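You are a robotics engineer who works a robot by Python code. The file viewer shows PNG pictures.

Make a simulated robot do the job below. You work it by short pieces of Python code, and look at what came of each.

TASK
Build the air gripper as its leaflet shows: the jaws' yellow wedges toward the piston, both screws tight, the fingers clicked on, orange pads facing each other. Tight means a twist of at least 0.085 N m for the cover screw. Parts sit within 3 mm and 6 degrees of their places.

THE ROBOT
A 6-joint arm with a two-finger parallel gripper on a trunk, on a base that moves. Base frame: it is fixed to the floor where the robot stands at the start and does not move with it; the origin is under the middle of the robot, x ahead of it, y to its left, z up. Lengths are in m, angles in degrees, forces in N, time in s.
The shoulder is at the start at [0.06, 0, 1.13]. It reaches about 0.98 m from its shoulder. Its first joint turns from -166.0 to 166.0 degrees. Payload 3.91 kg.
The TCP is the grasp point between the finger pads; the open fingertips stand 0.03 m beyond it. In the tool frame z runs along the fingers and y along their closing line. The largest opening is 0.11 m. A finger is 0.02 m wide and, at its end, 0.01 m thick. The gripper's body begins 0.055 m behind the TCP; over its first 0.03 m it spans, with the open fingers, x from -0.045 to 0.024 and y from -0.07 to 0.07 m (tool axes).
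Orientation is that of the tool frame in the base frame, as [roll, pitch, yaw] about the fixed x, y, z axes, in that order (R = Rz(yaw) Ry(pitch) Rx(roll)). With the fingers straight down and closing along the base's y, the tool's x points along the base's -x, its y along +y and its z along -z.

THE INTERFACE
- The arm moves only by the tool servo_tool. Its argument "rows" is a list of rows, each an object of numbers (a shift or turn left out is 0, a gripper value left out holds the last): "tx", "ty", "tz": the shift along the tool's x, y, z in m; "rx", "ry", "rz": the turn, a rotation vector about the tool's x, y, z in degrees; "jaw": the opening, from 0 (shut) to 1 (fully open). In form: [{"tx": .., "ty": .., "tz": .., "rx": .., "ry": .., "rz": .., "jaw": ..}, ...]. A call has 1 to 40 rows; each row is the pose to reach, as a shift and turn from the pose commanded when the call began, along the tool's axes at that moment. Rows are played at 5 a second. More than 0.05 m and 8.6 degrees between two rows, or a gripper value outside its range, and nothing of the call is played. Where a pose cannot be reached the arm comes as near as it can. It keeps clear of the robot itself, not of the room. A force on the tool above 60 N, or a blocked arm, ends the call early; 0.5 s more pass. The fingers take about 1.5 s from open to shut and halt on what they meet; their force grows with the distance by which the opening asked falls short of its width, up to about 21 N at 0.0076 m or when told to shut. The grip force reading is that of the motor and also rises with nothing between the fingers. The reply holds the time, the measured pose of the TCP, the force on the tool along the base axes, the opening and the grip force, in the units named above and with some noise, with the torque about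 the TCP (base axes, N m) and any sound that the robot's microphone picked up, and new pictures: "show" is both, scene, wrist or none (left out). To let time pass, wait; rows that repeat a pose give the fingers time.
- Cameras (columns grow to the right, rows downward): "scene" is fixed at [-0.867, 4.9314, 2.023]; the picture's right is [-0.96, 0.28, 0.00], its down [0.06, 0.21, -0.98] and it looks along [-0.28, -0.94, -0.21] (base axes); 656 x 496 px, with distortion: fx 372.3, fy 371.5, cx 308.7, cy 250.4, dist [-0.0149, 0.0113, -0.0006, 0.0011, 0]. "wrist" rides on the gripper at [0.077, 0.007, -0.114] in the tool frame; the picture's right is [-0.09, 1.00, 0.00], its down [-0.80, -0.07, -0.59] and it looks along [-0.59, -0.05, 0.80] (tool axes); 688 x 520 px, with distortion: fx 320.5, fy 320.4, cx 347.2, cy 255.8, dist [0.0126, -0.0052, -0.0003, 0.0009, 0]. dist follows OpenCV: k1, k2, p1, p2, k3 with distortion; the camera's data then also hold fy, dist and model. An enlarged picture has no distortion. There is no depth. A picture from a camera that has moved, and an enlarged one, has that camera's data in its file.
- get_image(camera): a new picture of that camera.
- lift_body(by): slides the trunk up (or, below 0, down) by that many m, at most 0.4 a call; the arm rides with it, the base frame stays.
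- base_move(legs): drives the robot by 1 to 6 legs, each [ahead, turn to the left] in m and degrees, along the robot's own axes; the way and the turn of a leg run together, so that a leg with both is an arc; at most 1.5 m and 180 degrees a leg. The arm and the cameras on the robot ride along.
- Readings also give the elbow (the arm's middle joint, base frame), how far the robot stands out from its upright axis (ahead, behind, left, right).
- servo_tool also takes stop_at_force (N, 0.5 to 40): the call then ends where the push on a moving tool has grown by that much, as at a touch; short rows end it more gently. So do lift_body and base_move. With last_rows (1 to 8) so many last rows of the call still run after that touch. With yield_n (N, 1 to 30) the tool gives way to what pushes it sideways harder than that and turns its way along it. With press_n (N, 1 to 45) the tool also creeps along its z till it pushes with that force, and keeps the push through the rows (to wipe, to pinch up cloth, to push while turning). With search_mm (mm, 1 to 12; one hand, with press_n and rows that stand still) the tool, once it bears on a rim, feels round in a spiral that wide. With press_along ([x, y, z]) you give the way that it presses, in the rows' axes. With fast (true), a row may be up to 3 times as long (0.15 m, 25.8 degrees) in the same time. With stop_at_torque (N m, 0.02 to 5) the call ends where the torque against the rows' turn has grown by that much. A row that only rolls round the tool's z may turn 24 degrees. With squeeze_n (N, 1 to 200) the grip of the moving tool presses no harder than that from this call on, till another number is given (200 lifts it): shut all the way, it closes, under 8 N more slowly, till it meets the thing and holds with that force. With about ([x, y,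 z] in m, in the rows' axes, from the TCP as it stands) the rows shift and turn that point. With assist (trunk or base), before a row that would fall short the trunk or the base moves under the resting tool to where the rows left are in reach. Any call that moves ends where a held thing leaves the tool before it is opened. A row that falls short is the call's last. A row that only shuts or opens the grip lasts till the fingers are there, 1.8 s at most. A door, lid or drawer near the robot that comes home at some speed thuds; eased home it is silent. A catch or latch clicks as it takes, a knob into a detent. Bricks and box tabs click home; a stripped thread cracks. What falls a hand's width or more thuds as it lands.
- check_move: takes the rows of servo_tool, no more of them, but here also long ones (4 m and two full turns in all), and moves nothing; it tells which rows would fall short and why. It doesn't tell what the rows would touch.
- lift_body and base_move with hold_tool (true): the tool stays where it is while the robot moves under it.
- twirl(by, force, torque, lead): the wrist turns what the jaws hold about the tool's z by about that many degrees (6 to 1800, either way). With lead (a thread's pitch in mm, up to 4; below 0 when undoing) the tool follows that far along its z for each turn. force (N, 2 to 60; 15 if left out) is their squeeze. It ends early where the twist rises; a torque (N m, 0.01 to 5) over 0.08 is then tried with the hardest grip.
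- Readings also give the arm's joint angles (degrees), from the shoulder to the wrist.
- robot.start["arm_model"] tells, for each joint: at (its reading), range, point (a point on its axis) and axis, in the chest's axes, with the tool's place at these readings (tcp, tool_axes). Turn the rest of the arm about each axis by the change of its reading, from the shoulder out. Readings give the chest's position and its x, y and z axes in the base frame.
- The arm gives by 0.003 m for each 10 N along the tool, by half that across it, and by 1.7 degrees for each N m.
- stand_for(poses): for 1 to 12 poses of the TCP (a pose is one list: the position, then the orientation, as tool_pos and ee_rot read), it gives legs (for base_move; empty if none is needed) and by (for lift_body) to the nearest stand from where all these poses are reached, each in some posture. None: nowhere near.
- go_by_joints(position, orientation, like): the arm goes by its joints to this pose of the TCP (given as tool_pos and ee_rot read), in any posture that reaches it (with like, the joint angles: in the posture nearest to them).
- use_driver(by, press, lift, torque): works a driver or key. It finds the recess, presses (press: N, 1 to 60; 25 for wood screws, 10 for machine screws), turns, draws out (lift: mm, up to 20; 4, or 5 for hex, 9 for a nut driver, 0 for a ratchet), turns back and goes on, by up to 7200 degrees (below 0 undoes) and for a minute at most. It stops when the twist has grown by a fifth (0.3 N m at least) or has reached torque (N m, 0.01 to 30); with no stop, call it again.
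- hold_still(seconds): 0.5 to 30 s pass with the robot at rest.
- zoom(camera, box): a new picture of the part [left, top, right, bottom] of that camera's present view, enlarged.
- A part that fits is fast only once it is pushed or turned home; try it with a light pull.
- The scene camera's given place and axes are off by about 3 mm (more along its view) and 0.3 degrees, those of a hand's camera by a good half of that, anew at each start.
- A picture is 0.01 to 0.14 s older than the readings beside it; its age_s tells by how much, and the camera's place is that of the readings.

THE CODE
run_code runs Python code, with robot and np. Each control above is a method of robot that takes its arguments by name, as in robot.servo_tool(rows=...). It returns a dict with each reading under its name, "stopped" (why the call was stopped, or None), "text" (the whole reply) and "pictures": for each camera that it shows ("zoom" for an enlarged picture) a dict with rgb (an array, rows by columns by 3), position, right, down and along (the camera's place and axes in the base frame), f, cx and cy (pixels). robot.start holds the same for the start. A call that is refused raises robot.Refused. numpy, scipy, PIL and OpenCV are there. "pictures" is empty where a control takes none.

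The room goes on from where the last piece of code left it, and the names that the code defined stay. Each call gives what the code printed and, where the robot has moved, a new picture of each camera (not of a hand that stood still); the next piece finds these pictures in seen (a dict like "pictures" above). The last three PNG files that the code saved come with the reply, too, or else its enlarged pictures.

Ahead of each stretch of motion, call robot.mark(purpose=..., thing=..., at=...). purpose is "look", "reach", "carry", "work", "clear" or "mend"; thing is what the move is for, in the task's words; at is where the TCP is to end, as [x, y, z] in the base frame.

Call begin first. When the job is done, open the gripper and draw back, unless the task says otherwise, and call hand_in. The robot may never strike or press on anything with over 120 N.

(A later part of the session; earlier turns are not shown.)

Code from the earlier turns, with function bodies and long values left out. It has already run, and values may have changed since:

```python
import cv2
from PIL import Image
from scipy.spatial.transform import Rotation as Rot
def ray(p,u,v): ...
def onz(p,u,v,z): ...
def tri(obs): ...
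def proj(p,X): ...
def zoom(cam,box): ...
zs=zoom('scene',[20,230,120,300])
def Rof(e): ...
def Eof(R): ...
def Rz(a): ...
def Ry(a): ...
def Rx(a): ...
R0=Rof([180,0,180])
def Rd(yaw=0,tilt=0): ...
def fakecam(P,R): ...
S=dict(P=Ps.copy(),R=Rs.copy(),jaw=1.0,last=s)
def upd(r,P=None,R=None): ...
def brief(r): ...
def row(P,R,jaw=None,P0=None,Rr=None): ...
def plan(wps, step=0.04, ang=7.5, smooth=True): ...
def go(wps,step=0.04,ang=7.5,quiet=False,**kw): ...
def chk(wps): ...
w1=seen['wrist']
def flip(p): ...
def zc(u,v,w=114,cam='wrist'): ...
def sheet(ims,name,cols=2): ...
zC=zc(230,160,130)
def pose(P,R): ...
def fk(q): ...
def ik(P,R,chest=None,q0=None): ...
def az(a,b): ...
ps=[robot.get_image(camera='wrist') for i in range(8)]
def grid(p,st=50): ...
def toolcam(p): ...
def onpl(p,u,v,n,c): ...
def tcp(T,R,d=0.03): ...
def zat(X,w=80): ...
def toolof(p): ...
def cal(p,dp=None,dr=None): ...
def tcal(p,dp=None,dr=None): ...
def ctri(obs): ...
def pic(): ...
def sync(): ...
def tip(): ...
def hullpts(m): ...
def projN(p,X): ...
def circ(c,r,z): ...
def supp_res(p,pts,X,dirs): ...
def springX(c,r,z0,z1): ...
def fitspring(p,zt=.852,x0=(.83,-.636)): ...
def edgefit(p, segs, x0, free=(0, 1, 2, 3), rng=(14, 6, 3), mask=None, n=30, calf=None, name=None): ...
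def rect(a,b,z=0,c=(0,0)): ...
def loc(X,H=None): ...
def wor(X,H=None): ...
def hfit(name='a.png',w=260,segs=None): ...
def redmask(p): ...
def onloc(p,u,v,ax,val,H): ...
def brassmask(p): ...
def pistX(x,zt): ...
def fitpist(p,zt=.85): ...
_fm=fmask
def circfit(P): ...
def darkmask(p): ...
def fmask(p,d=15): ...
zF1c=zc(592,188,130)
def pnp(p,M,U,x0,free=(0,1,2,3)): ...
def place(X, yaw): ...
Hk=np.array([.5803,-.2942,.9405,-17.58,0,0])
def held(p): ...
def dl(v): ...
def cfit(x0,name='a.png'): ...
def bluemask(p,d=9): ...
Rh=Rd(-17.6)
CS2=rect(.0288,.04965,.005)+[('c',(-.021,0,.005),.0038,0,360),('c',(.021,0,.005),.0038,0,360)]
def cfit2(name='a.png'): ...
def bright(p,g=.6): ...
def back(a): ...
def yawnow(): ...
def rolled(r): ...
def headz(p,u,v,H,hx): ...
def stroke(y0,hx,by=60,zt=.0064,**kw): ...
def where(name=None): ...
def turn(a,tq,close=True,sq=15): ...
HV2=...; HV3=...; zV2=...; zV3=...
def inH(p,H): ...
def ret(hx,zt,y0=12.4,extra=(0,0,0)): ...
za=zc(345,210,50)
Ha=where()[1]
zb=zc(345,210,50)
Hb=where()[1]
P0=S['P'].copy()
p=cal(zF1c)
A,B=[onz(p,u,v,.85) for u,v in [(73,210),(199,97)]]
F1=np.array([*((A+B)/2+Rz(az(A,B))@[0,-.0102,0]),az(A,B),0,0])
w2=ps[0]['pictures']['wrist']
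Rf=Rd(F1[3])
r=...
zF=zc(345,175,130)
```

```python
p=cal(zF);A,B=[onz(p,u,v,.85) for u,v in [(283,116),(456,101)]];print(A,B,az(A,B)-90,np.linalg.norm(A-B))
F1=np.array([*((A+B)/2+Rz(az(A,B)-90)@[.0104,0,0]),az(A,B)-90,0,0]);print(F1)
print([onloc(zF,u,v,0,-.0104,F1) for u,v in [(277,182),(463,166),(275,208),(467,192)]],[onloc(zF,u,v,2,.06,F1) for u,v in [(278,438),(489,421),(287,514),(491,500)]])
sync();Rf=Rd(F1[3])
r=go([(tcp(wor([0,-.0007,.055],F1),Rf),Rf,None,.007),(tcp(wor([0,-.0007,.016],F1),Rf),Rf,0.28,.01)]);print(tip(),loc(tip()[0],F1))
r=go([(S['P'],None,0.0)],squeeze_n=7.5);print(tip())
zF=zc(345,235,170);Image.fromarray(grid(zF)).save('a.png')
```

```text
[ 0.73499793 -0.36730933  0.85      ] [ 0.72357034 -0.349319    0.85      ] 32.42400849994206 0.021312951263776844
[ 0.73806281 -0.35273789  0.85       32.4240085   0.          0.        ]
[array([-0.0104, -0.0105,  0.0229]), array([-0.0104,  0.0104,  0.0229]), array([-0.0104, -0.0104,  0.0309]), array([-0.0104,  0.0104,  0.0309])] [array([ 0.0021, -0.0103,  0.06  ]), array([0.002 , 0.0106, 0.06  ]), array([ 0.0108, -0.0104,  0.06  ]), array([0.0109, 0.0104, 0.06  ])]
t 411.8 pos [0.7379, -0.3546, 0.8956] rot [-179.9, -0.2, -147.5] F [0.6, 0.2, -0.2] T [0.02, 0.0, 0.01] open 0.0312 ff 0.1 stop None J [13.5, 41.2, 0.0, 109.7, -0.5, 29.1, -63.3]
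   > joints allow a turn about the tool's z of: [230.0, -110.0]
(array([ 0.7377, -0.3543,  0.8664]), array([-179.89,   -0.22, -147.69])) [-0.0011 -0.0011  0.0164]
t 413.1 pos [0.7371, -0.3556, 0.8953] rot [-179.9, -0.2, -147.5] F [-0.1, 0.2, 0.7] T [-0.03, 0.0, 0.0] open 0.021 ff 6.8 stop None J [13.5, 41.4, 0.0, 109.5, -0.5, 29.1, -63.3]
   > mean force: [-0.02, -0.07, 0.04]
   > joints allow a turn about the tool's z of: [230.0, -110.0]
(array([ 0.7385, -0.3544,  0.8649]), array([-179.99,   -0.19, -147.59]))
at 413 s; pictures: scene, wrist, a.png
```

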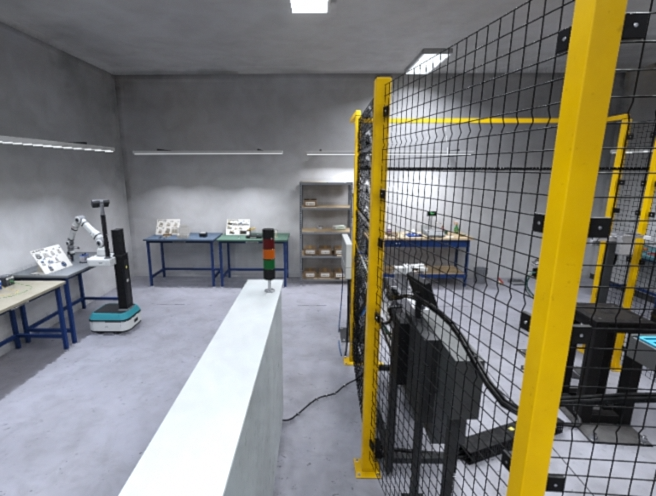

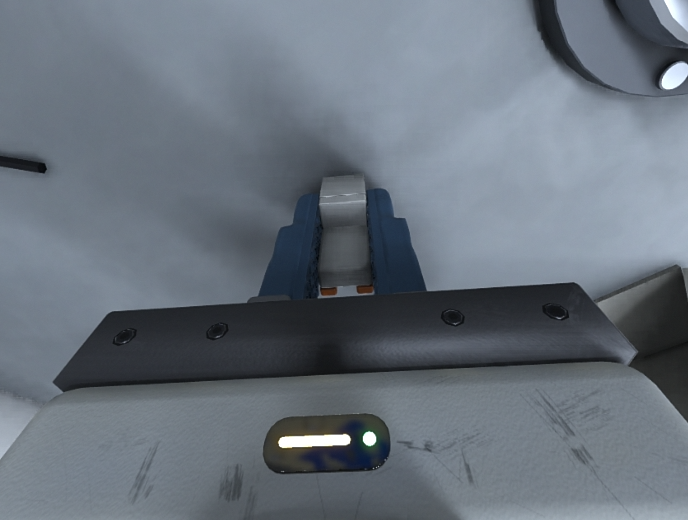

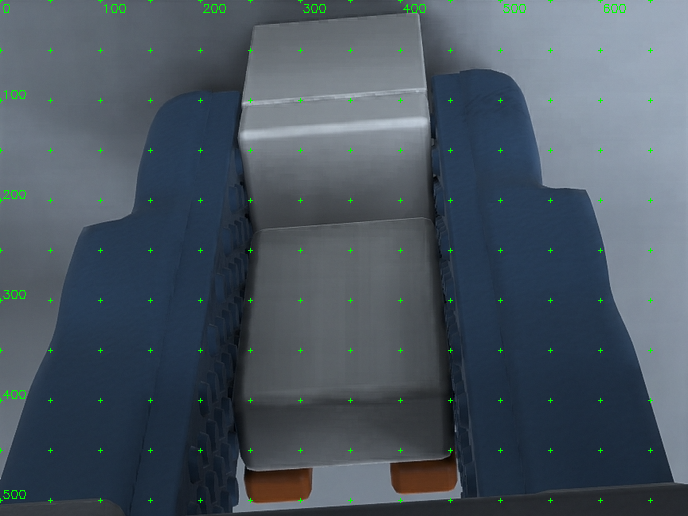

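```python
FM=[(-.0104,-.0106,0),(-.0104,.0106,0),(-.0104,-.0105,.0229),(-.0104,.0105,.0229),(.0108,-.0104,.06),(.0108,.0104,.06)]
x,res=pnp(zF,FM,[(253,27),(420,13),(241,104),(427,88),(245,471),(452,457)],F1);print(x,res)
P,R=toolof(zF);inP=R.T@(x[:3]-P);inR=R.T@Rz(x[3]);print(inP,Rot.from_matrix(inR@R0).as_rotvec(degrees=True))
inR=R.T@Rz(yawnow())
sync();Hq=np.array([.5812,-.2935,.9405,-17.58,0,0])
wp=[(*place(x[:3]+[0,0,.05],x[3]),None,.02),(*place([.69,-.345,.975],45),None),(*place(wor([.015,-.0305,.055],Hq),70),None,.03),(*place(wor([0.0005,-.0305,.048],Hq),72.42),None,.008),(*place(wor([0.0005,-.0305,.035],Hq),72.42),None,.004)]
chk(wp)
robot.mark(purpose='carry',thing='first finger',at=list(place(wor([0,-.0305,.006],Hq),72.42)[0]))
r=go(wp,squeeze_n=200);print(tip())
def where2(name='a.png',segs=None):
    z=zc(342,205,270);m=_fm(z)
    a=z['rgb'].astype(int);g=cv2.morphologyEx((a.max(2)<60).astype(np.uint8),cv2.MORPH_OPEN,np.ones((7,7),np.uint8));m|=cv2.dilate(g,np.ones((9,9),np.uint8))>0
    H,e,n=edgefit(z,segs or CS2[:4],Hq,mask=m,rng=(18,6,3),name=name);h=held(z)
    print('H',H[:4].round(4),e,n,'part in housing',loc(h[0][:3],H),round(h[0][3]-H[3],2),h[1]);return H,z
H6,z=where2()
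zF=zc(342,175,110);Image.fromarray(grid(bright(zF,.8))).save('b.png')
```

```text
[ 0.73797819 -0.35459212  0.85093802 32.30781958  0.          0.        ] [-0.8 -1.7  0.  -1.3 -1.   1.9  0.5  3.3 -1.7 -1.5  2.7 -0.8]
[0.00047758 0.00013607 0.04400241] [-0.00800951 -0.19492732  0.10009422]
every row is in reach
t 417.0 pos [0.5716, -0.3219, 1.0207] rot [-179.7, 0.0, -107.6] F [0.2, 0.2, 0.6] T [-0.02, 0.06, -0.02] open 0.0209 ff 20.2 stop None J [23.4, 11.4, 0.0, 135.4, 0.1, 33.0, -113.5]
   > joints allow a turn about the tool's z of: [280.0, -60.0]
(array([ 0.5713, -0.3212,  0.9914]), array([-1.7978e+02, -3.0000e-02, -1.0777e+02]))
H [  0.5811  -0.2915   0.9368 -19.7484] 0.83 30 part in housing [ 0.0008 -0.0317  0.0406] 92.07 [-0.0045 -0.0016  1.    ]
at 417 s; pictures: scene, wrist, a.png, b.png
```

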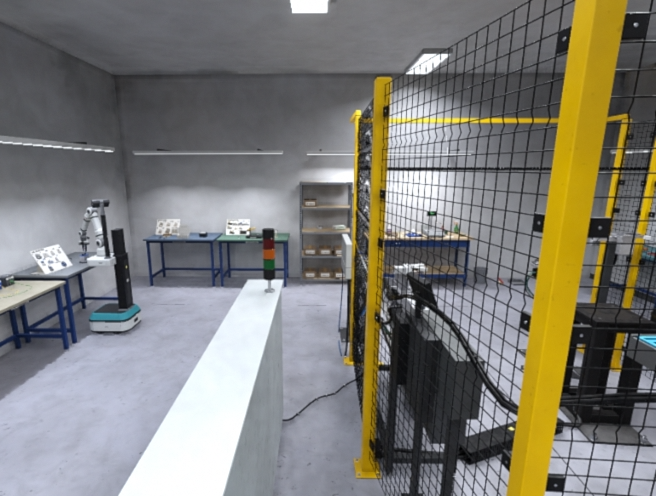

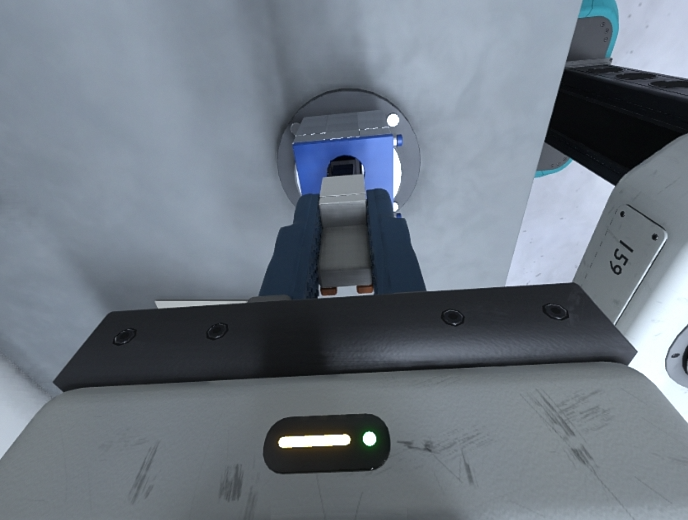

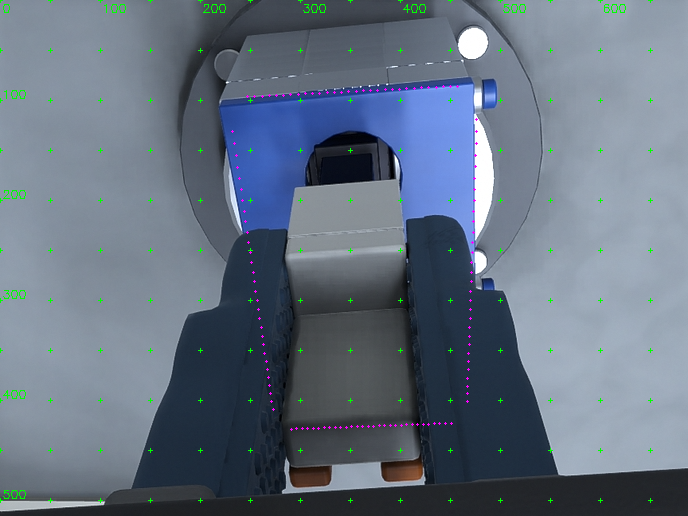

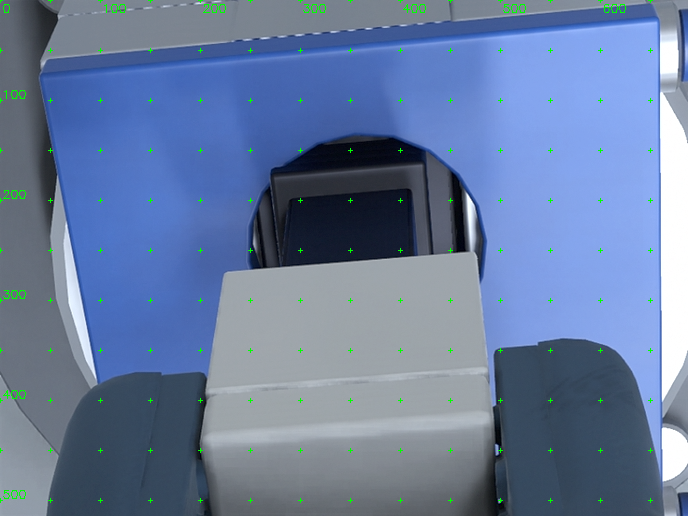

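```python
H6,res=pnp(zF,[(.0289,-.0498,.0048),(-.0289,-.0498,.0048)],[(40,73),(660,16)],Hq);print(H6)
pf=[onloc(zF,u,v,2,.0063,H6) for u,v in [(289,199),(412,188)]];post=np.mean(pf,0)+[0,.006,0];print('post',pf,post)
h=loc(held(zF)[0][:3],H6);print('part',h,held(zF)[0][3]-H6[3],[onloc(zF,u,v,2,h[2],H6) for u,v in [(224,272),(477,251)]])
```

```text
[  0.58032246  -0.29183678   0.94111701 -17.50203143   0.
   0.        ]
post [array([ 0.007 , -0.0362,  0.0063]), array([-0.0049, -0.0362,  0.0063])] [ 0.00105 -0.0302   0.0063 ]
part [ 0.0002 -0.0312  0.0363] 89.8222353430814 [array([ 0.0105, -0.0417,  0.0363]), array([-0.0104, -0.0416,  0.0363])]
at 417 s; pictures: none, as the robot has not moved
```

```python
sync();P0=S['P'].copy()
r=go([(P0+dl([.0007,.0005,-.003]),None,None,.0015),(P0+dl([.0007,.0005,-.013]),None,None,.002),(P0+dl([.0007,.0005,-.031]),None,None,.003)],stop_at_force=5);print(tip(),loc(held(pic())[0][:3],H6))
zF=zc(342,180,130);Image.fromarray(grid(bright(zF,.8))).save('b.png')
```

```text
t 419.0 pos [0.5727, -0.3202, 1.0121] rot [-179.7, 0.0, -107.6] F [-0.5, 0.2, 1.2] T [-0.03, 0.02, 0.0] open 0.0209 ff 20.6 stop stopped in row 8: the force on the tool changed by as much as was asked; the commanded pose now lies on the row's line, as far along as the tool got J [23.0, 12.6, 0.0, 135.5, 0.1, 31.7, -113.1]
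   > joints allow a turn about the tool's z of: [280.0, -60.0]
   > stopped in row 8: the force on the tool changed by as much as was asked; the commanded pose now lies on the row's line, as far along as the tool got
(array([ 0.5732, -0.3201,  0.9833]), array([-1.7992e+02,  3.0000e-02, -1.0781e+02])) [ 0.0016 -0.0296  0.0281]
at 419 s; pictures: scene, wrist, b.png
```

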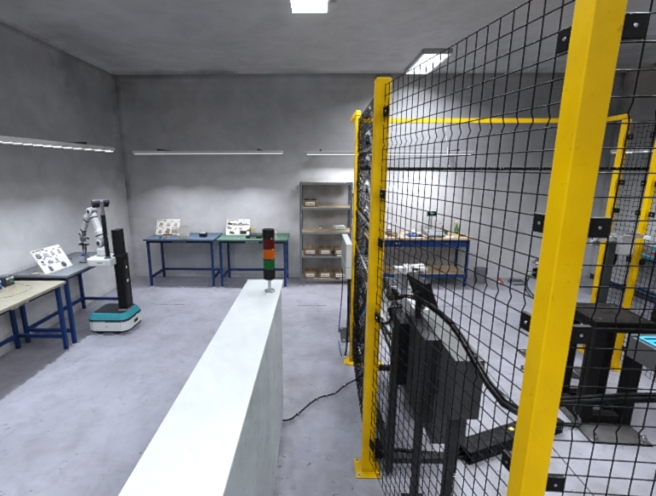

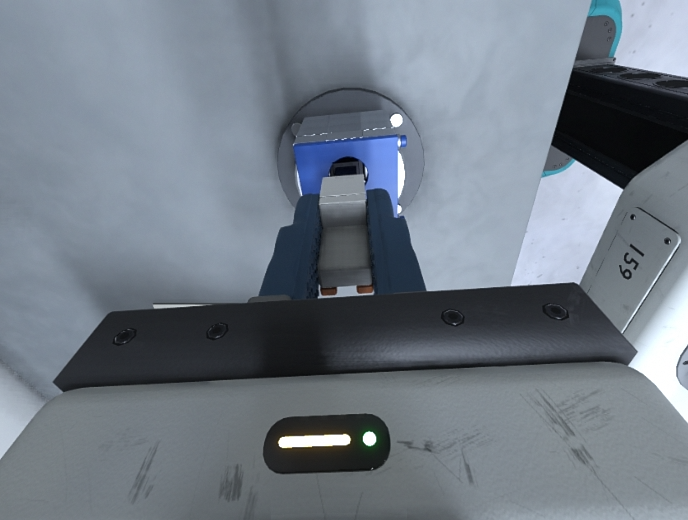

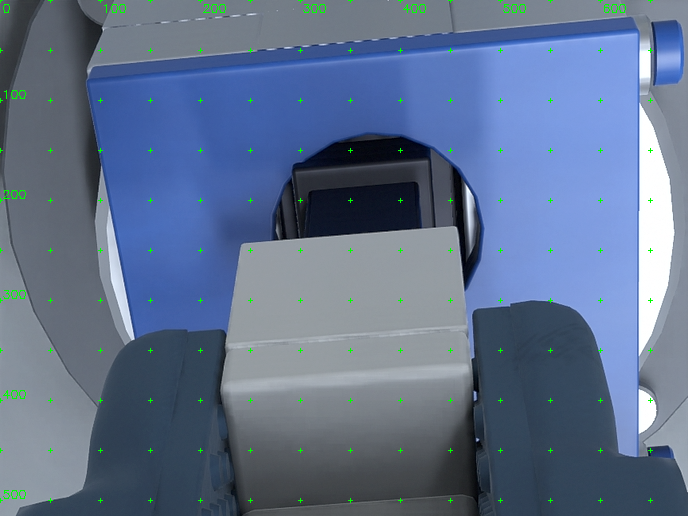

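```python
H6,res=pnp(zF,[(.0289,-.0498,.0048),(-.0289,-.0498,.0048)],[(87,80),(639,30)],Hq)
pf=[onloc(zF,u,v,2,.0063,H6) for u,v in [(309,191),(419,181)]];post=np.mean(pf,0)+[0,.006,0]
h=loc(held(zF)[0][:3],H6);print('post',post,'part',h,[onloc(zF,u,v,2,h[2],H6) for u,v in [(241,244),(457,225)]])
d=(post-h)[:2];print(d)
sync();P0=S['P'].copy()
r=go([(P0+dl([d[0]*.75,d[1]*.3,.0005]),None,None,.001)],quiet=True)
robot.mark(purpose='work',thing='first finger',at=list(P0+[0,0,-.022]))
r=robot.servo_tool(rows=[{}]*10,press_n=10,search_mm=1.5);upd(r);brief(r);print(tip(),loc(held(pic())[0][:3],H6))
zF=zc(342,190,150);Image.fromarray(grid(bright(zF,.8))).save('b.png')
```

```text
post [ 0.0009  -0.03035  0.0063 ] part [ 0.0019 -0.0299  0.0291] [array([ 0.0123, -0.0403,  0.0291]), array([-0.0086, -0.0404,  0.0291])]
[-0.001   -0.00045]
t 424.4 pos [0.5725, -0.3224, 0.992] rot [179.7, 0.1, -107.6] F [0.3, 1.0, 2.0] T [-0.02, -0.02, 0.01] open 0.0209 ff 20.3 stop stopped in row 10: it sank and bears again, or is held from two sides; the commanded pose is now the measured one J [23.3, 15.6, 0.0, 136.1, 0.3, 28.5, -113.7]
   > mean force: [0.29, 0.03, 4.82]
   > joints allow a turn about the tool's z of: [280.0, -60.0]
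   > the tool went since the first touch: [-0.0008, -0.0011, -0.0208]
   > heard: snap
   > stopped in row 10: it sank and bears again, or is held from two sides; the commanded pose is now the measured one
(array([ 0.5719, -0.3212,  0.9626]), array([ 179.85,    0.24, -107.72])) [ 0.0009 -0.0313  0.0084]
at 424 s; pictures: scene, wrist, b.png
```

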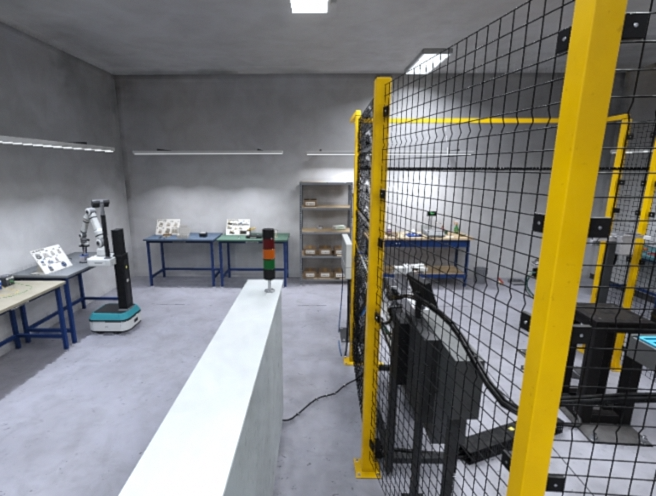

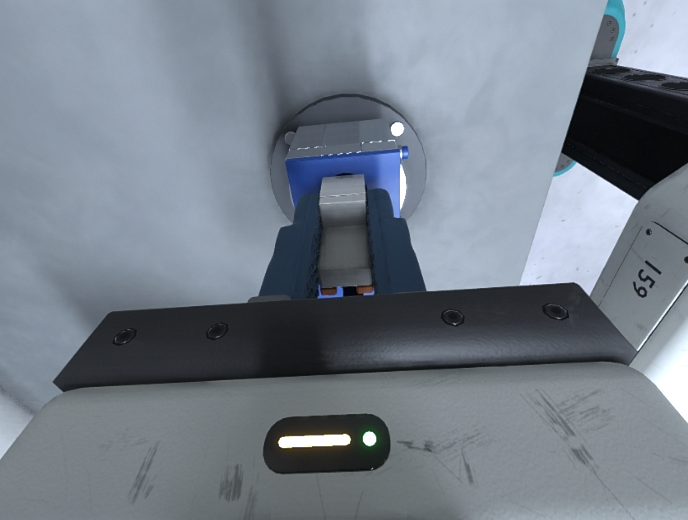

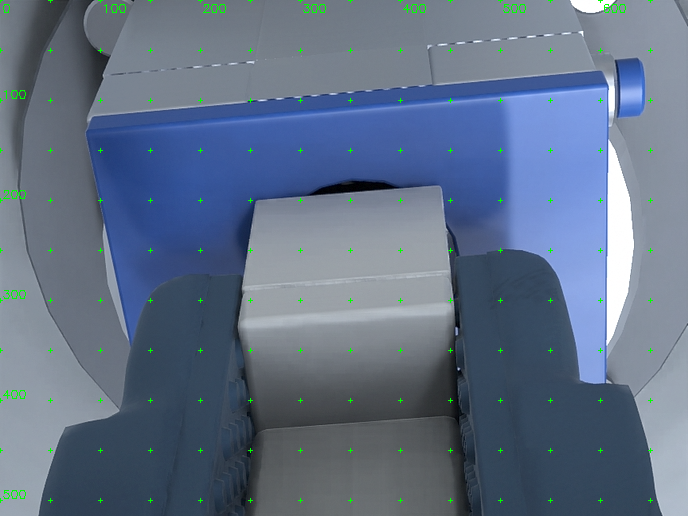

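```python
def seat():
    r=robot.servo_tool(rows=[dict(tz=.001*(i+1)) for i in range(5)],stop_at_force=11);upd(r);brief(r)
    r=robot.servo_tool(rows=[dict(tz=-.0008*(i+1)) for i in range(6)],stop_at_force=5);upd(r);brief(r);return r
r=seat()
zF=zc(342,190,150);Image.fromarray(grid(bright(zF,.8))).save('b.png')
```

```text
t 426.1 pos [0.5726, -0.3226, 0.992] rot [179.7, 0.1, -107.6] F [0.3, 0.4, 1.2] T [0.04, -0.04, 0.02] open 0.0209 ff 21.6 stop stopped in row 5: the force on the tool changed by as much as was asked; the commanded pose now lies on the row's line, as far along as the tool got J [23.3, 15.6, 0.0, 136.1, 0.3, 28.5, -113.7]
   > joints allow a turn about the tool's z of: [280.0, -60.0]
   > stopped in row 5: the force on the tool changed by as much as was asked; the commanded pose now lies on the row's line, as far along as the tool got
t 427.7 pos [0.5725, -0.321, 0.9928] rot [179.6, 0.1, -107.6] F [-0.7, 0.5, 0.0] T [-0.04, 0.02, 0.01] open 0.0209 ff 20.7 stop stopped in row 5: the force on the tool changed by as much as was asked; the commanded pose now lies on the row's line, as far along as the tool got J [23.2, 15.6, 0.0, 136.0, 0.1, 28.7, -113.5]
   > joints allow a turn about the tool's z of: [280.0, -60.0]
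   > stopped in row 5: the force on the tool changed by as much as was asked; the commanded pose now lies on the row's line, as far along as the tool got
at 428 s; pictures: scene, wrist, b.png
```

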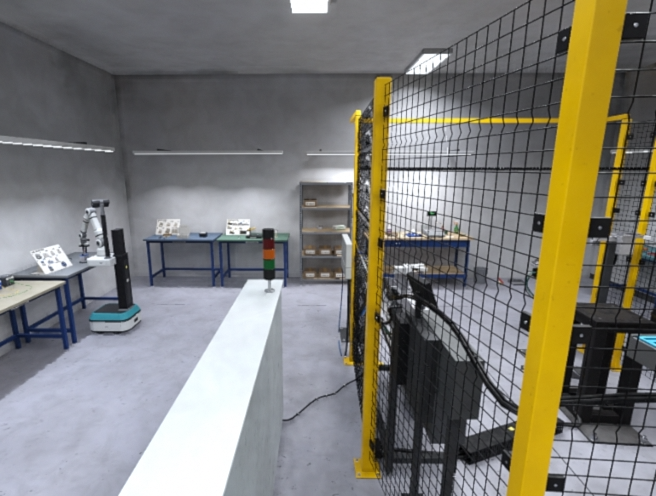

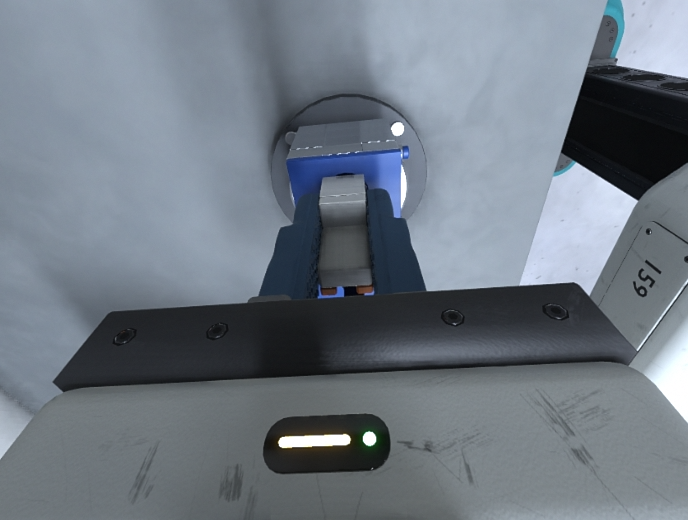

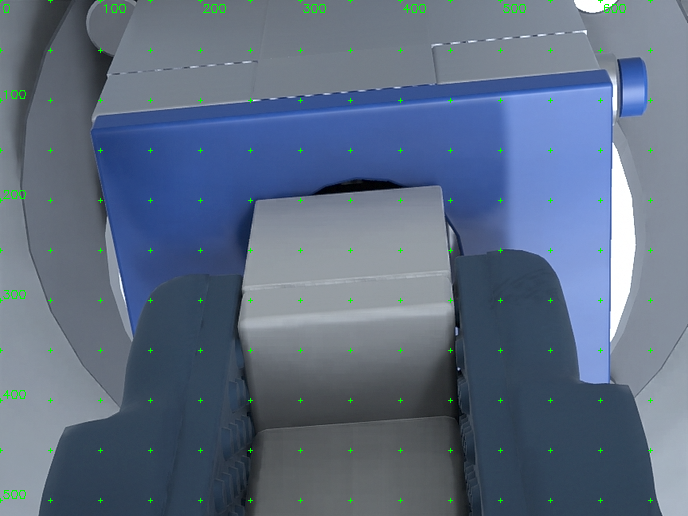

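```python
F2=np.array([.9201,-.4037,.85,-36.5,0,0]);Rf=Rd(F2[3])
sync();P0=S['P'].copy()
wp=[(P0+[0,0,.06],S['R'],None,.02),(tcp([.66,-.35,1.035],Rd(45)),Rd(45),None),(tcp([.885,-.40,.98],Rd(-30)),Rd(-30),None),(tcp(wor([0,0,.10],F2),Rf),Rf,None,.025),(tcp(wor([0,0,.068],F2),Rf),Rf,None,.01)]
chk(wp+[(tcp(wor([0,0,.016],F2),Rf),Rf)])
robot.mark(purpose='clear',thing='first finger',at=list(wp[0][0]))
r=go([(P0,None,0.33)],quiet=True)
robot.mark(purpose='reach',thing='second finger',at=list(tcp(wor([0,0,.016],F2),Rf)))
r=go(wp);print(tip())
zF=zc(345,185,140);Image.fromarray(grid(zF)).save('a.png')
```

```text
every row is in reach
t 433.5 pos [0.9203, -0.4034, 0.9498] rot [-180.0, 0.2, 143.8] F [-0.2, -0.7, -0.2] T [-0.02, -0.01, -0.02] open 0.0367 ff 0.0 stop None J [9.3, 56.6, 0.0, 65.5, 0.0, 57.8, 9.3]
   > joints allow a turn about the tool's z of: [160.0, -180.0]
(array([ 0.9204, -0.4033,  0.9187]), array([1.7981e+02, 8.0000e-02, 1.4372e+02]))
at 433 s; pictures: scene, wrist, a.png
```

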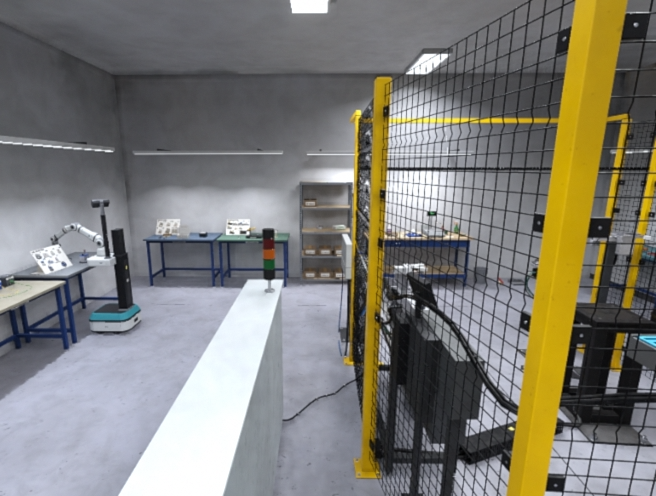

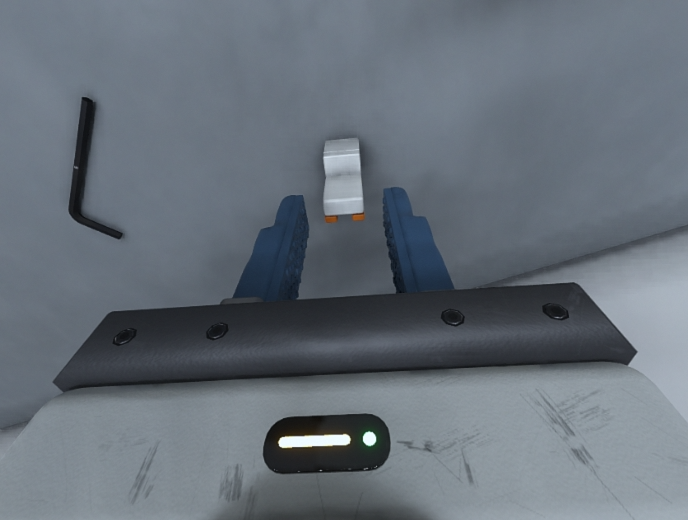

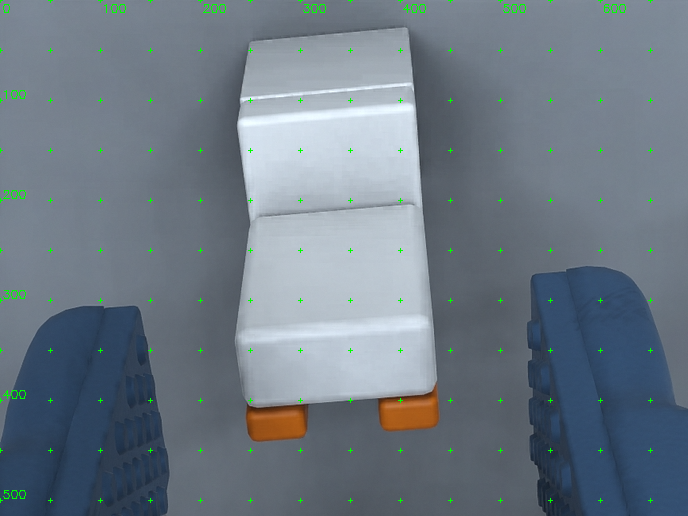

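```python
F2,res=pnp(zF,FM,[(247,42),(409,26),(240,100),(414,83),(245,409),(437,393)],F2);print(F2,res)
sync();Rf=Rd(F2[3])
r=go([(tcp(wor([0,0,.055],F2),Rf),Rf,None,.007),(tcp(wor([0,0,.015],F2),Rf),Rf,0.28,.01)]);print(tip(),loc(tip()[0],F2))
r=go([(S['P'],None,0.0)],squeeze_n=7.5);print(tip())
zF=zc(345,235,170);Image.fromarray(grid(zF)).save('a.png')
```

```text
[  0.91768347  -0.40231393   0.85074755 -36.11908228   0.
   0.        ] [ 0.6 -0.9 -0.2  0.2 -1.6 -0.2 -0.2  0.9  0.9 -0.4  0.4  0.2]
t 435.0 pos [0.9187, -0.4021, 0.8954] rot [-180.0, -0.1, 143.9] F [-0.1, -0.7, 0.4] T [0.0, 0.0, 0.01] open 0.0307 ff 0.0 stop None J [9.3, 60.8, 0.0, 66.1, 0.0, 53.2, 9.2]
   > joints allow a turn about the tool's z of: [160.0, -180.0]
(array([ 0.918 , -0.4031,  0.8651]), array([ 1.7998e+02, -4.0000e-02,  1.4379e+02])) [ 0.0007 -0.0004  0.0144]
t 436.3 pos [0.9172, -0.4038, 0.8957] rot [-180.0, -0.1, 143.9] F [0.3, -0.6, -0.7] T [-0.01, -0.01, 0.01] open 0.0209 ff 7.1 stop None J [9.3, 60.8, 0.0, 65.9, 0.0, 53.4, 9.2]
   > mean force: [-0.02, 0.09, -0.01]
   > joints allow a turn about the tool's z of: [160.0, -180.0]
(array([ 0.9183, -0.4038,  0.8657]), array([-179.91,   -0.2 ,  143.74]))
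at 436 s; pictures: scene, wrist, a.png
```

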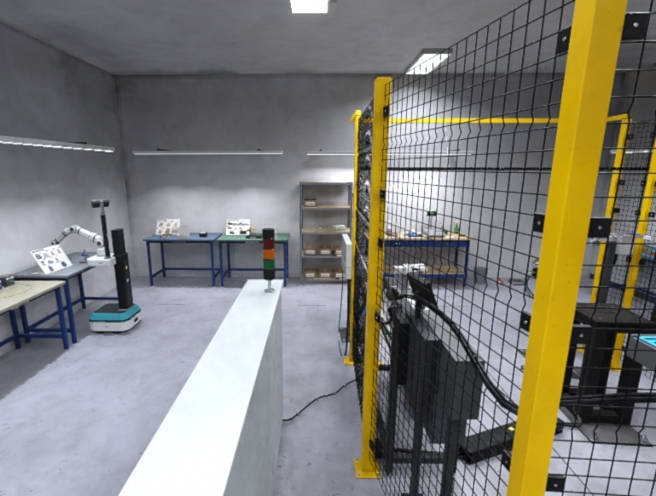

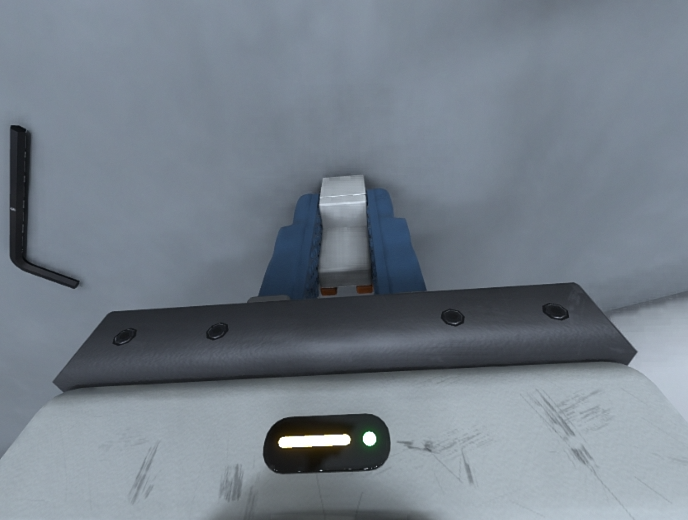

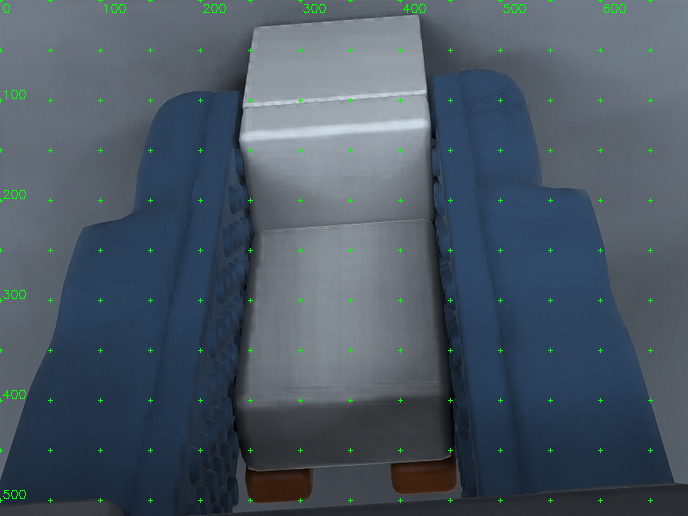

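```python
x,res=pnp(zF,FM,[(253,28),(420,14),(242,107),(427,91),(245,472),(452,458)],F2);print(x,res)
P,R=toolof(zF);inP=R.T@(x[:3]-P);inR=R.T@Rz(yawnow());print(inP)
sync()
wp=[(*place(x[:3]+[-.005,0,.05],x[3]),None,.02),(*place([.77,-.35,.975],-55),None),(*place(wor([.025,.0305,.055],Hk),-103),None,.03),(*place(wor([0.001,.0302,.048],Hk),-107.58),None,.008),(*place(wor([0.0005,.0302,.035],Hk),-107.58),None,.004)]
chk(wp)
robot.mark(purpose='carry',thing='second finger',at=list(place(wor([0,.0302,.007],Hk),-107.58)[0]))
r=go(wp,squeeze_n=200);print(tip())
zF=zc(342,178,130);Image.fromarray(grid(bright(zF,.8))).save('b.png')
```

```text
[  0.91822051  -0.40357899   0.85154809 -36.27275287   0.
   0.        ] [-0.2 -0.8  0.2 -0.4 -1.6  0.9  0.4  2.2 -1.4 -1.3  2.4 -0.6]
[0.00014461 0.00016723 0.04419119]
every row is in reach
t 441.3 pos [0.5895, -0.2654, 1.017] rot [-179.9, 0.0, 72.5] F [-0.5, -0.8, 0.3] T [0.03, 0.03, 0.01] open 0.0208 ff 20.4 stop None J [13.9, 9.9, 0.0, 138.4, -0.1, 31.7, 75.9]
   > joints allow a turn about the tool's z of: [90.0, -250.0]
(array([ 0.5888, -0.2662,  0.9874]), array([1.7994e+02, 8.0000e-02, 7.2490e+01]))
at 441 s; pictures: scene, wrist, b.png
```

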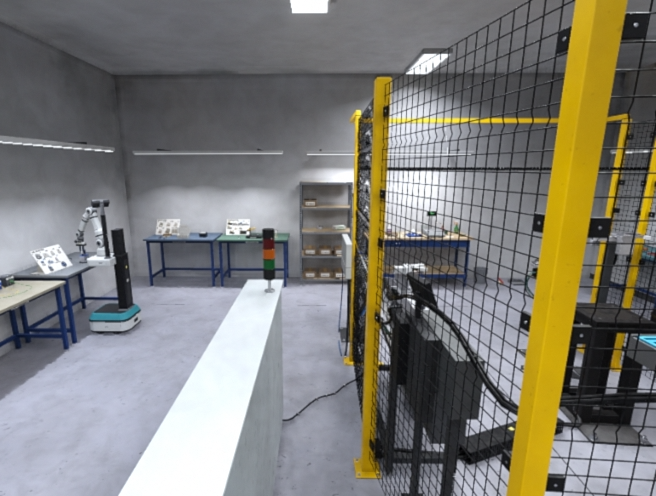

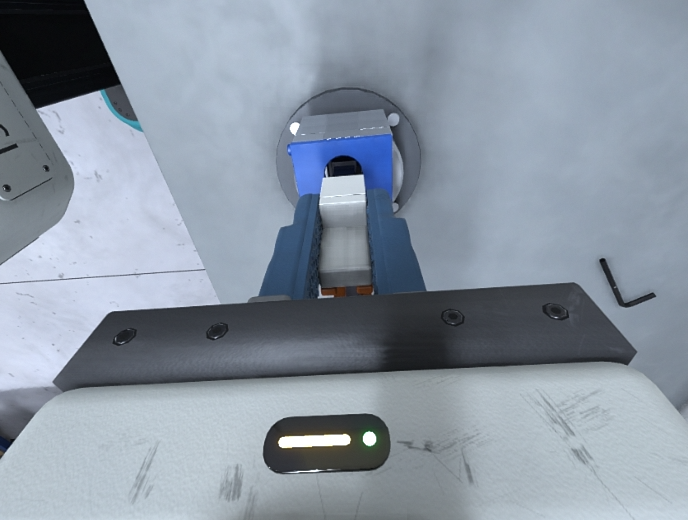

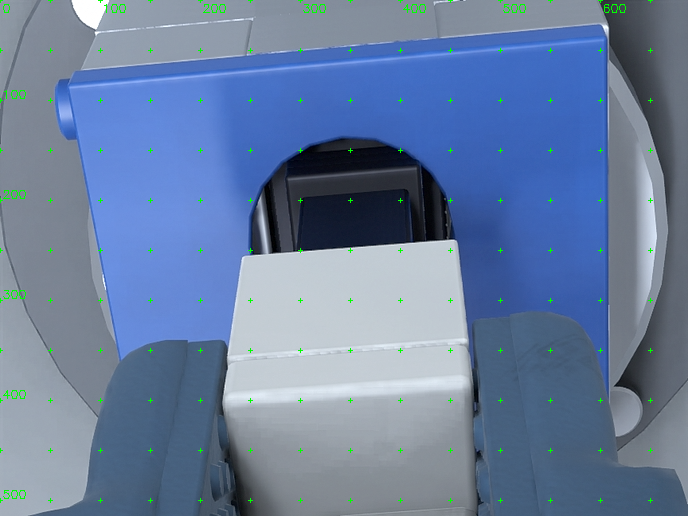

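```python
H6,res=pnp(zF,[(-.0289,.0498,.0048),(.0289,.0498,.0048)],[(68,86),(608,37)],Hk);print(H6)
pf=[onloc(zF,u,v,2,.0063,H6) for u,v in [(301,198),(410,189)]];post=np.mean(pf,0)-[0,.006,0]
h=loc(held(zF)[0][:3],H6);print('post',post,'part',h,[onloc(zF,u,v,2,h[2],H6) for u,v in [(242,257),(457,239)]])
d=(post-h)[:2];print(d)
sync();P0=S['P'].copy()
assert np.abs(d).max()<.002
c=np.where(np.abs(d)>.0004,d*.45,0)
r=go([(P0+dl([*c,-(h[2]-.0295)]),None,None,.0015)],stop_at_force=5)
robot.mark(purpose='work',thing='second finger',at=list(P0+[0,0,-(h[2]-.007)]))
r=robot.servo_tool(rows=[{}]*10,press_n=10,search_mm=1.5);upd(r);brief(r);print(tip(),loc(held(pic())[0][:3],H6))
zF=zc(342,190,150);Image.fromarray(grid(bright(zF,.8))).save('b.png')
```

```text
[  0.57924289  -0.29461122   0.94034766 -17.38289279   0.
   0.        ]
post [0.00075 0.0298  0.0063 ] part [0.0008 0.0301 0.0329] [array([-0.0096,  0.0405,  0.0329]), array([0.0112, 0.0405, 0.0329])]
[-5.e-05 -3.e-04]
t 442.2 pos [0.5898, -0.2646, 1.0147] rot [-179.9, 0.0, 72.5] F [-0.8, -0.7, 0.0] T [0.03, -0.01, 0.0] open 0.0208 ff 20.4 stop None J [13.9, 10.2, 0.0, 138.5, 0.0, 31.2, 75.9]
   > joints allow a turn about the tool's z of: [90.0, -250.0]
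t 445.6 pos [0.589, -0.2647, 0.992] rot [-179.9, 0.1, 72.5] F [0.4, -0.3, -0.6] T [-0.01, 0.02, 0.0] open 0.0208 ff 20.6 stop stopped in row 10: it sank and bears again, or is held from two sides; the commanded pose is now the measured one J [13.8, 13.5, 0.0, 139.4, -0.1, 27.1, 76.1]
   > mean force: [-0.44, 0.31, 2.71]
   > joints allow a turn about the tool's z of: [90.0, -250.0]
   > the tool went since the first touch: [-0.0003, 0.0003, -0.0007]
   > heard: snap
   > stopped in row 10: it sank and bears again, or is held from two sides; the commanded pose is now the measured one
(array([ 0.5877, -0.2659,  0.9627]), array([1.7999e+02, 1.7000e-01, 7.2380e+01])) [-0.0003  0.03    0.0082]
at 446 s; pictures: scene, wrist, b.png
```

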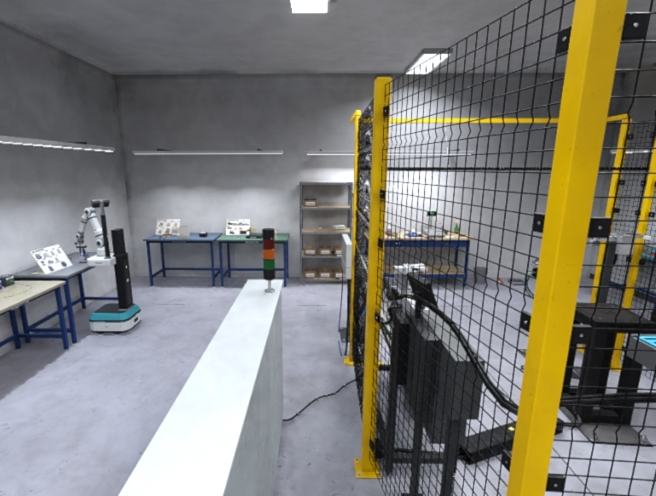

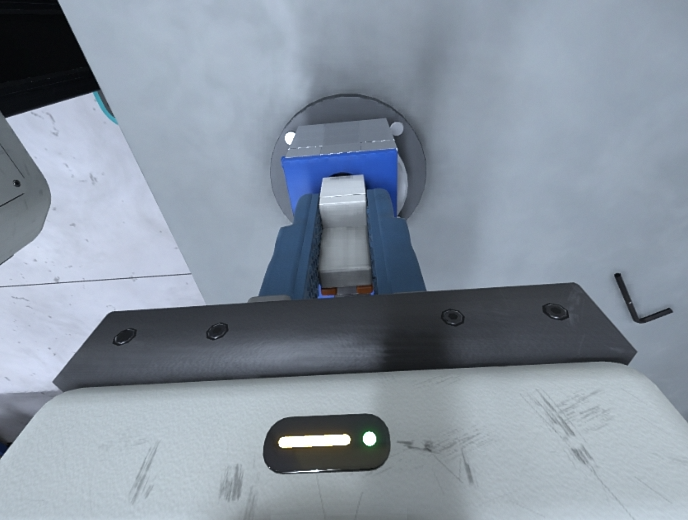

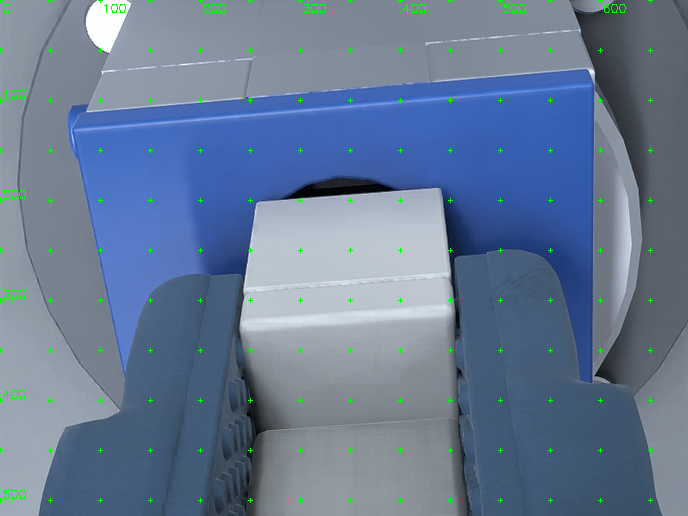

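```python
r=seat()
assert r['stopped'] and r['tool_pos'][2]<.9955
sync();P0=S['P'].copy()
Pe=tcp(wor([.045,0.0,.125],Hk),Rd(-30))
robot.mark(purpose='clear',thing='air gripper',at=list(Pe))
r=go([(P0,None,0.36)],quiet=True)
r=go([(P0+[0,0,.065],None,0.5,.02),(Pe,Rd(-30),1.0)])
zE=zat(wor([0,0,.025],Hk),190);Image.fromarray(grid(zE)).save('a.png')
Image.fromarray(zc(83,258,20,'scene')['rgb']).save('b.png')
```

```text
t 447.1 pos [0.5893, -0.2648, 0.9921] rot [-179.9, 0.0, 72.6] F [-2.1, 1.0, 1.7] T [-0.03, 0.09, -0.01] open 0.0208 ff 20.6 stop stopped in row 5: the force on the tool changed by as much as was asked; the commanded pose now lies on the row's line, as far along as the tool got J [13.7, 13.7, 0.0, 139.2, -0.3, 27.4, 76.3]
   > joints allow a turn about the tool's z of: [90.0, -250.0]
   > stopped in row 5: the force on the tool changed by as much as was asked; the commanded pose now lies on the row's line, as far along as the tool got
t 448.3 pos [0.5895, -0.2648, 0.9923] rot [-179.6, 0.0, 72.6] F [-1.3, 0.4, -1.6] T [0.03, 0.05, -0.02] open 0.0208 ff 20.6 stop stopped in row 4: the force on the tool changed by as much as was asked; the commanded pose now lies on the row's line, as far along as the tool got J [13.7, 13.7, 0.0, 139.1, -0.2, 27.6, 76.2]
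   > joints allow a turn about the tool's z of: [90.0, -250.0]
   > stopped in row 4: the force on the tool changed by as much as was asked; the commanded pose now lies on the row's line, as far along as the tool got
t 452.5 pos [0.6225, -0.3069, 1.0966] rot [-179.9, 0.4, 150.0] F [-0.1, -0.5, 0.4] T [-0.02, 0.03, 0.02] open 0.1095 ff 0.1 stop None J [16.5, 6.6, 0.0, 125.8, 0.1, 47.3, -4.3]
   > joints allow a turn about the tool's z of: [170.0, -160.0]
at 452 s; pictures: scene, wrist, a.png, b.png
```

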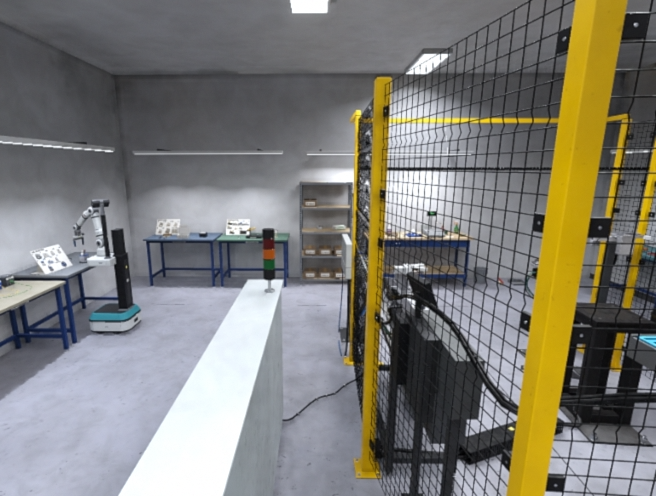

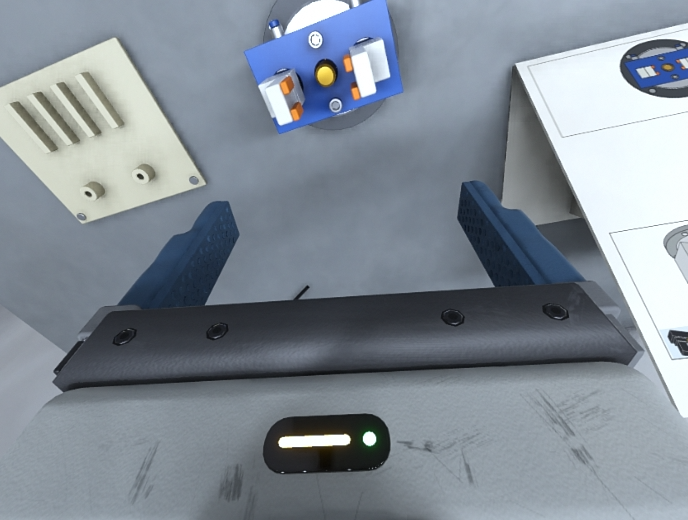

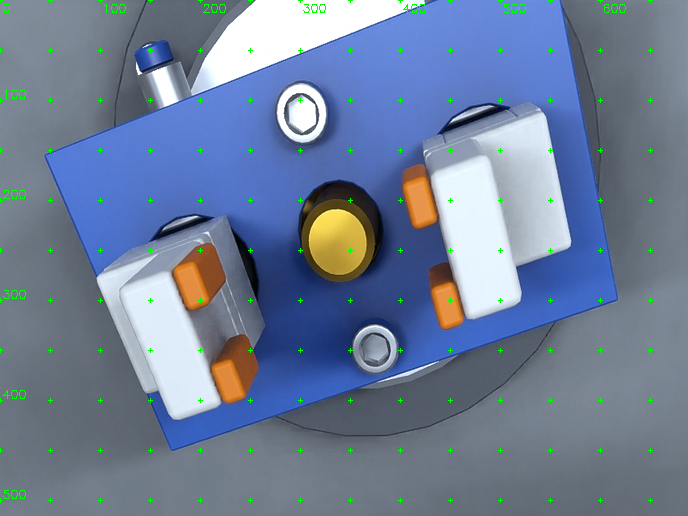

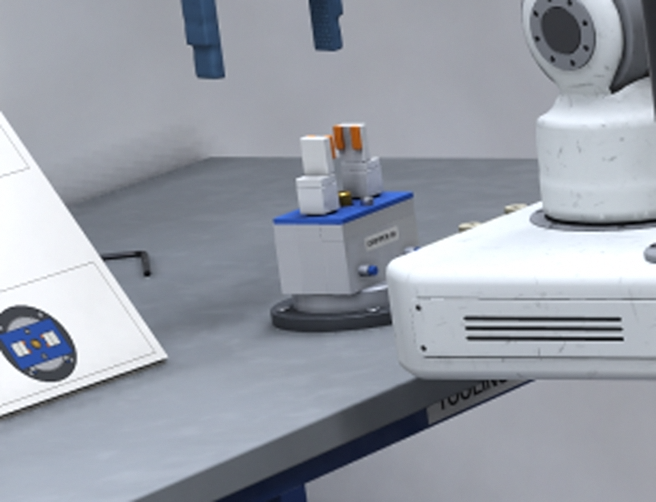

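```python
HE,res=pnp(zE,[(-.0289,-.0498,.005),(.0289,-.0498,.005),(.0289,.0498,.005)],[(45,156),(172,450),(617,299)],Hk);print(HE,res)
print('screw2',tri([(inH(za,Ha),336,283),(inH(zb,Hb),339,303),(inH(zE,HE),375,348)]))
print('screw1',tri([(inH(zV2,HV2),309,229),(inH(zV3,HV3),314.5,279.5),(inH(zE,HE),301.5,113)]))
print('rod',onloc(zE,337,242,2,.0163,HE))
for pts in ([(119,284),(167,265),(221,404),(174,421)],[(431,164),(486,151),(522,304),(469,321)]):
    X=np.array([onloc(zE,u,v,2,.0665,HE) for u,v in pts]);print('blade',X.mean(0).round(4),round(az(X[0]+X[1],X[3]+X[2]),1))
print('key end now',onz(cal(seen['wrist']),309,287,.8525).round(3),'at start',onz(cal(zC),445,112,.8525).round(3))
```

```text
[  0.58087447  -0.29437691   0.93874733 -17.44075646   0.
   0.        ] [-0.1 -0.4  0.4  0.4 -0.3  0. ]
screw2 (array([0.02141659, 0.0001038 , 0.01154324]), [0.0001, 0.0001, 0.0])
screw1 (array([-0.02030567,  0.00013081,  0.0112095 ]), [0.0001, 0.0002, 0.0002])
rod [ 0.0006 -0.0003  0.0163]
blade [ 0.0007 -0.0258  0.0665] -0.9
blade [0.0009 0.0252 0.0665] -0.8
key end now [ 0.795 -0.495  0.852] at start [ 0.795 -0.495  0.852]
at 452 s; pictures: none, as the robot has not moved
```

Request:
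hand_in()

```text
Handed in.
```

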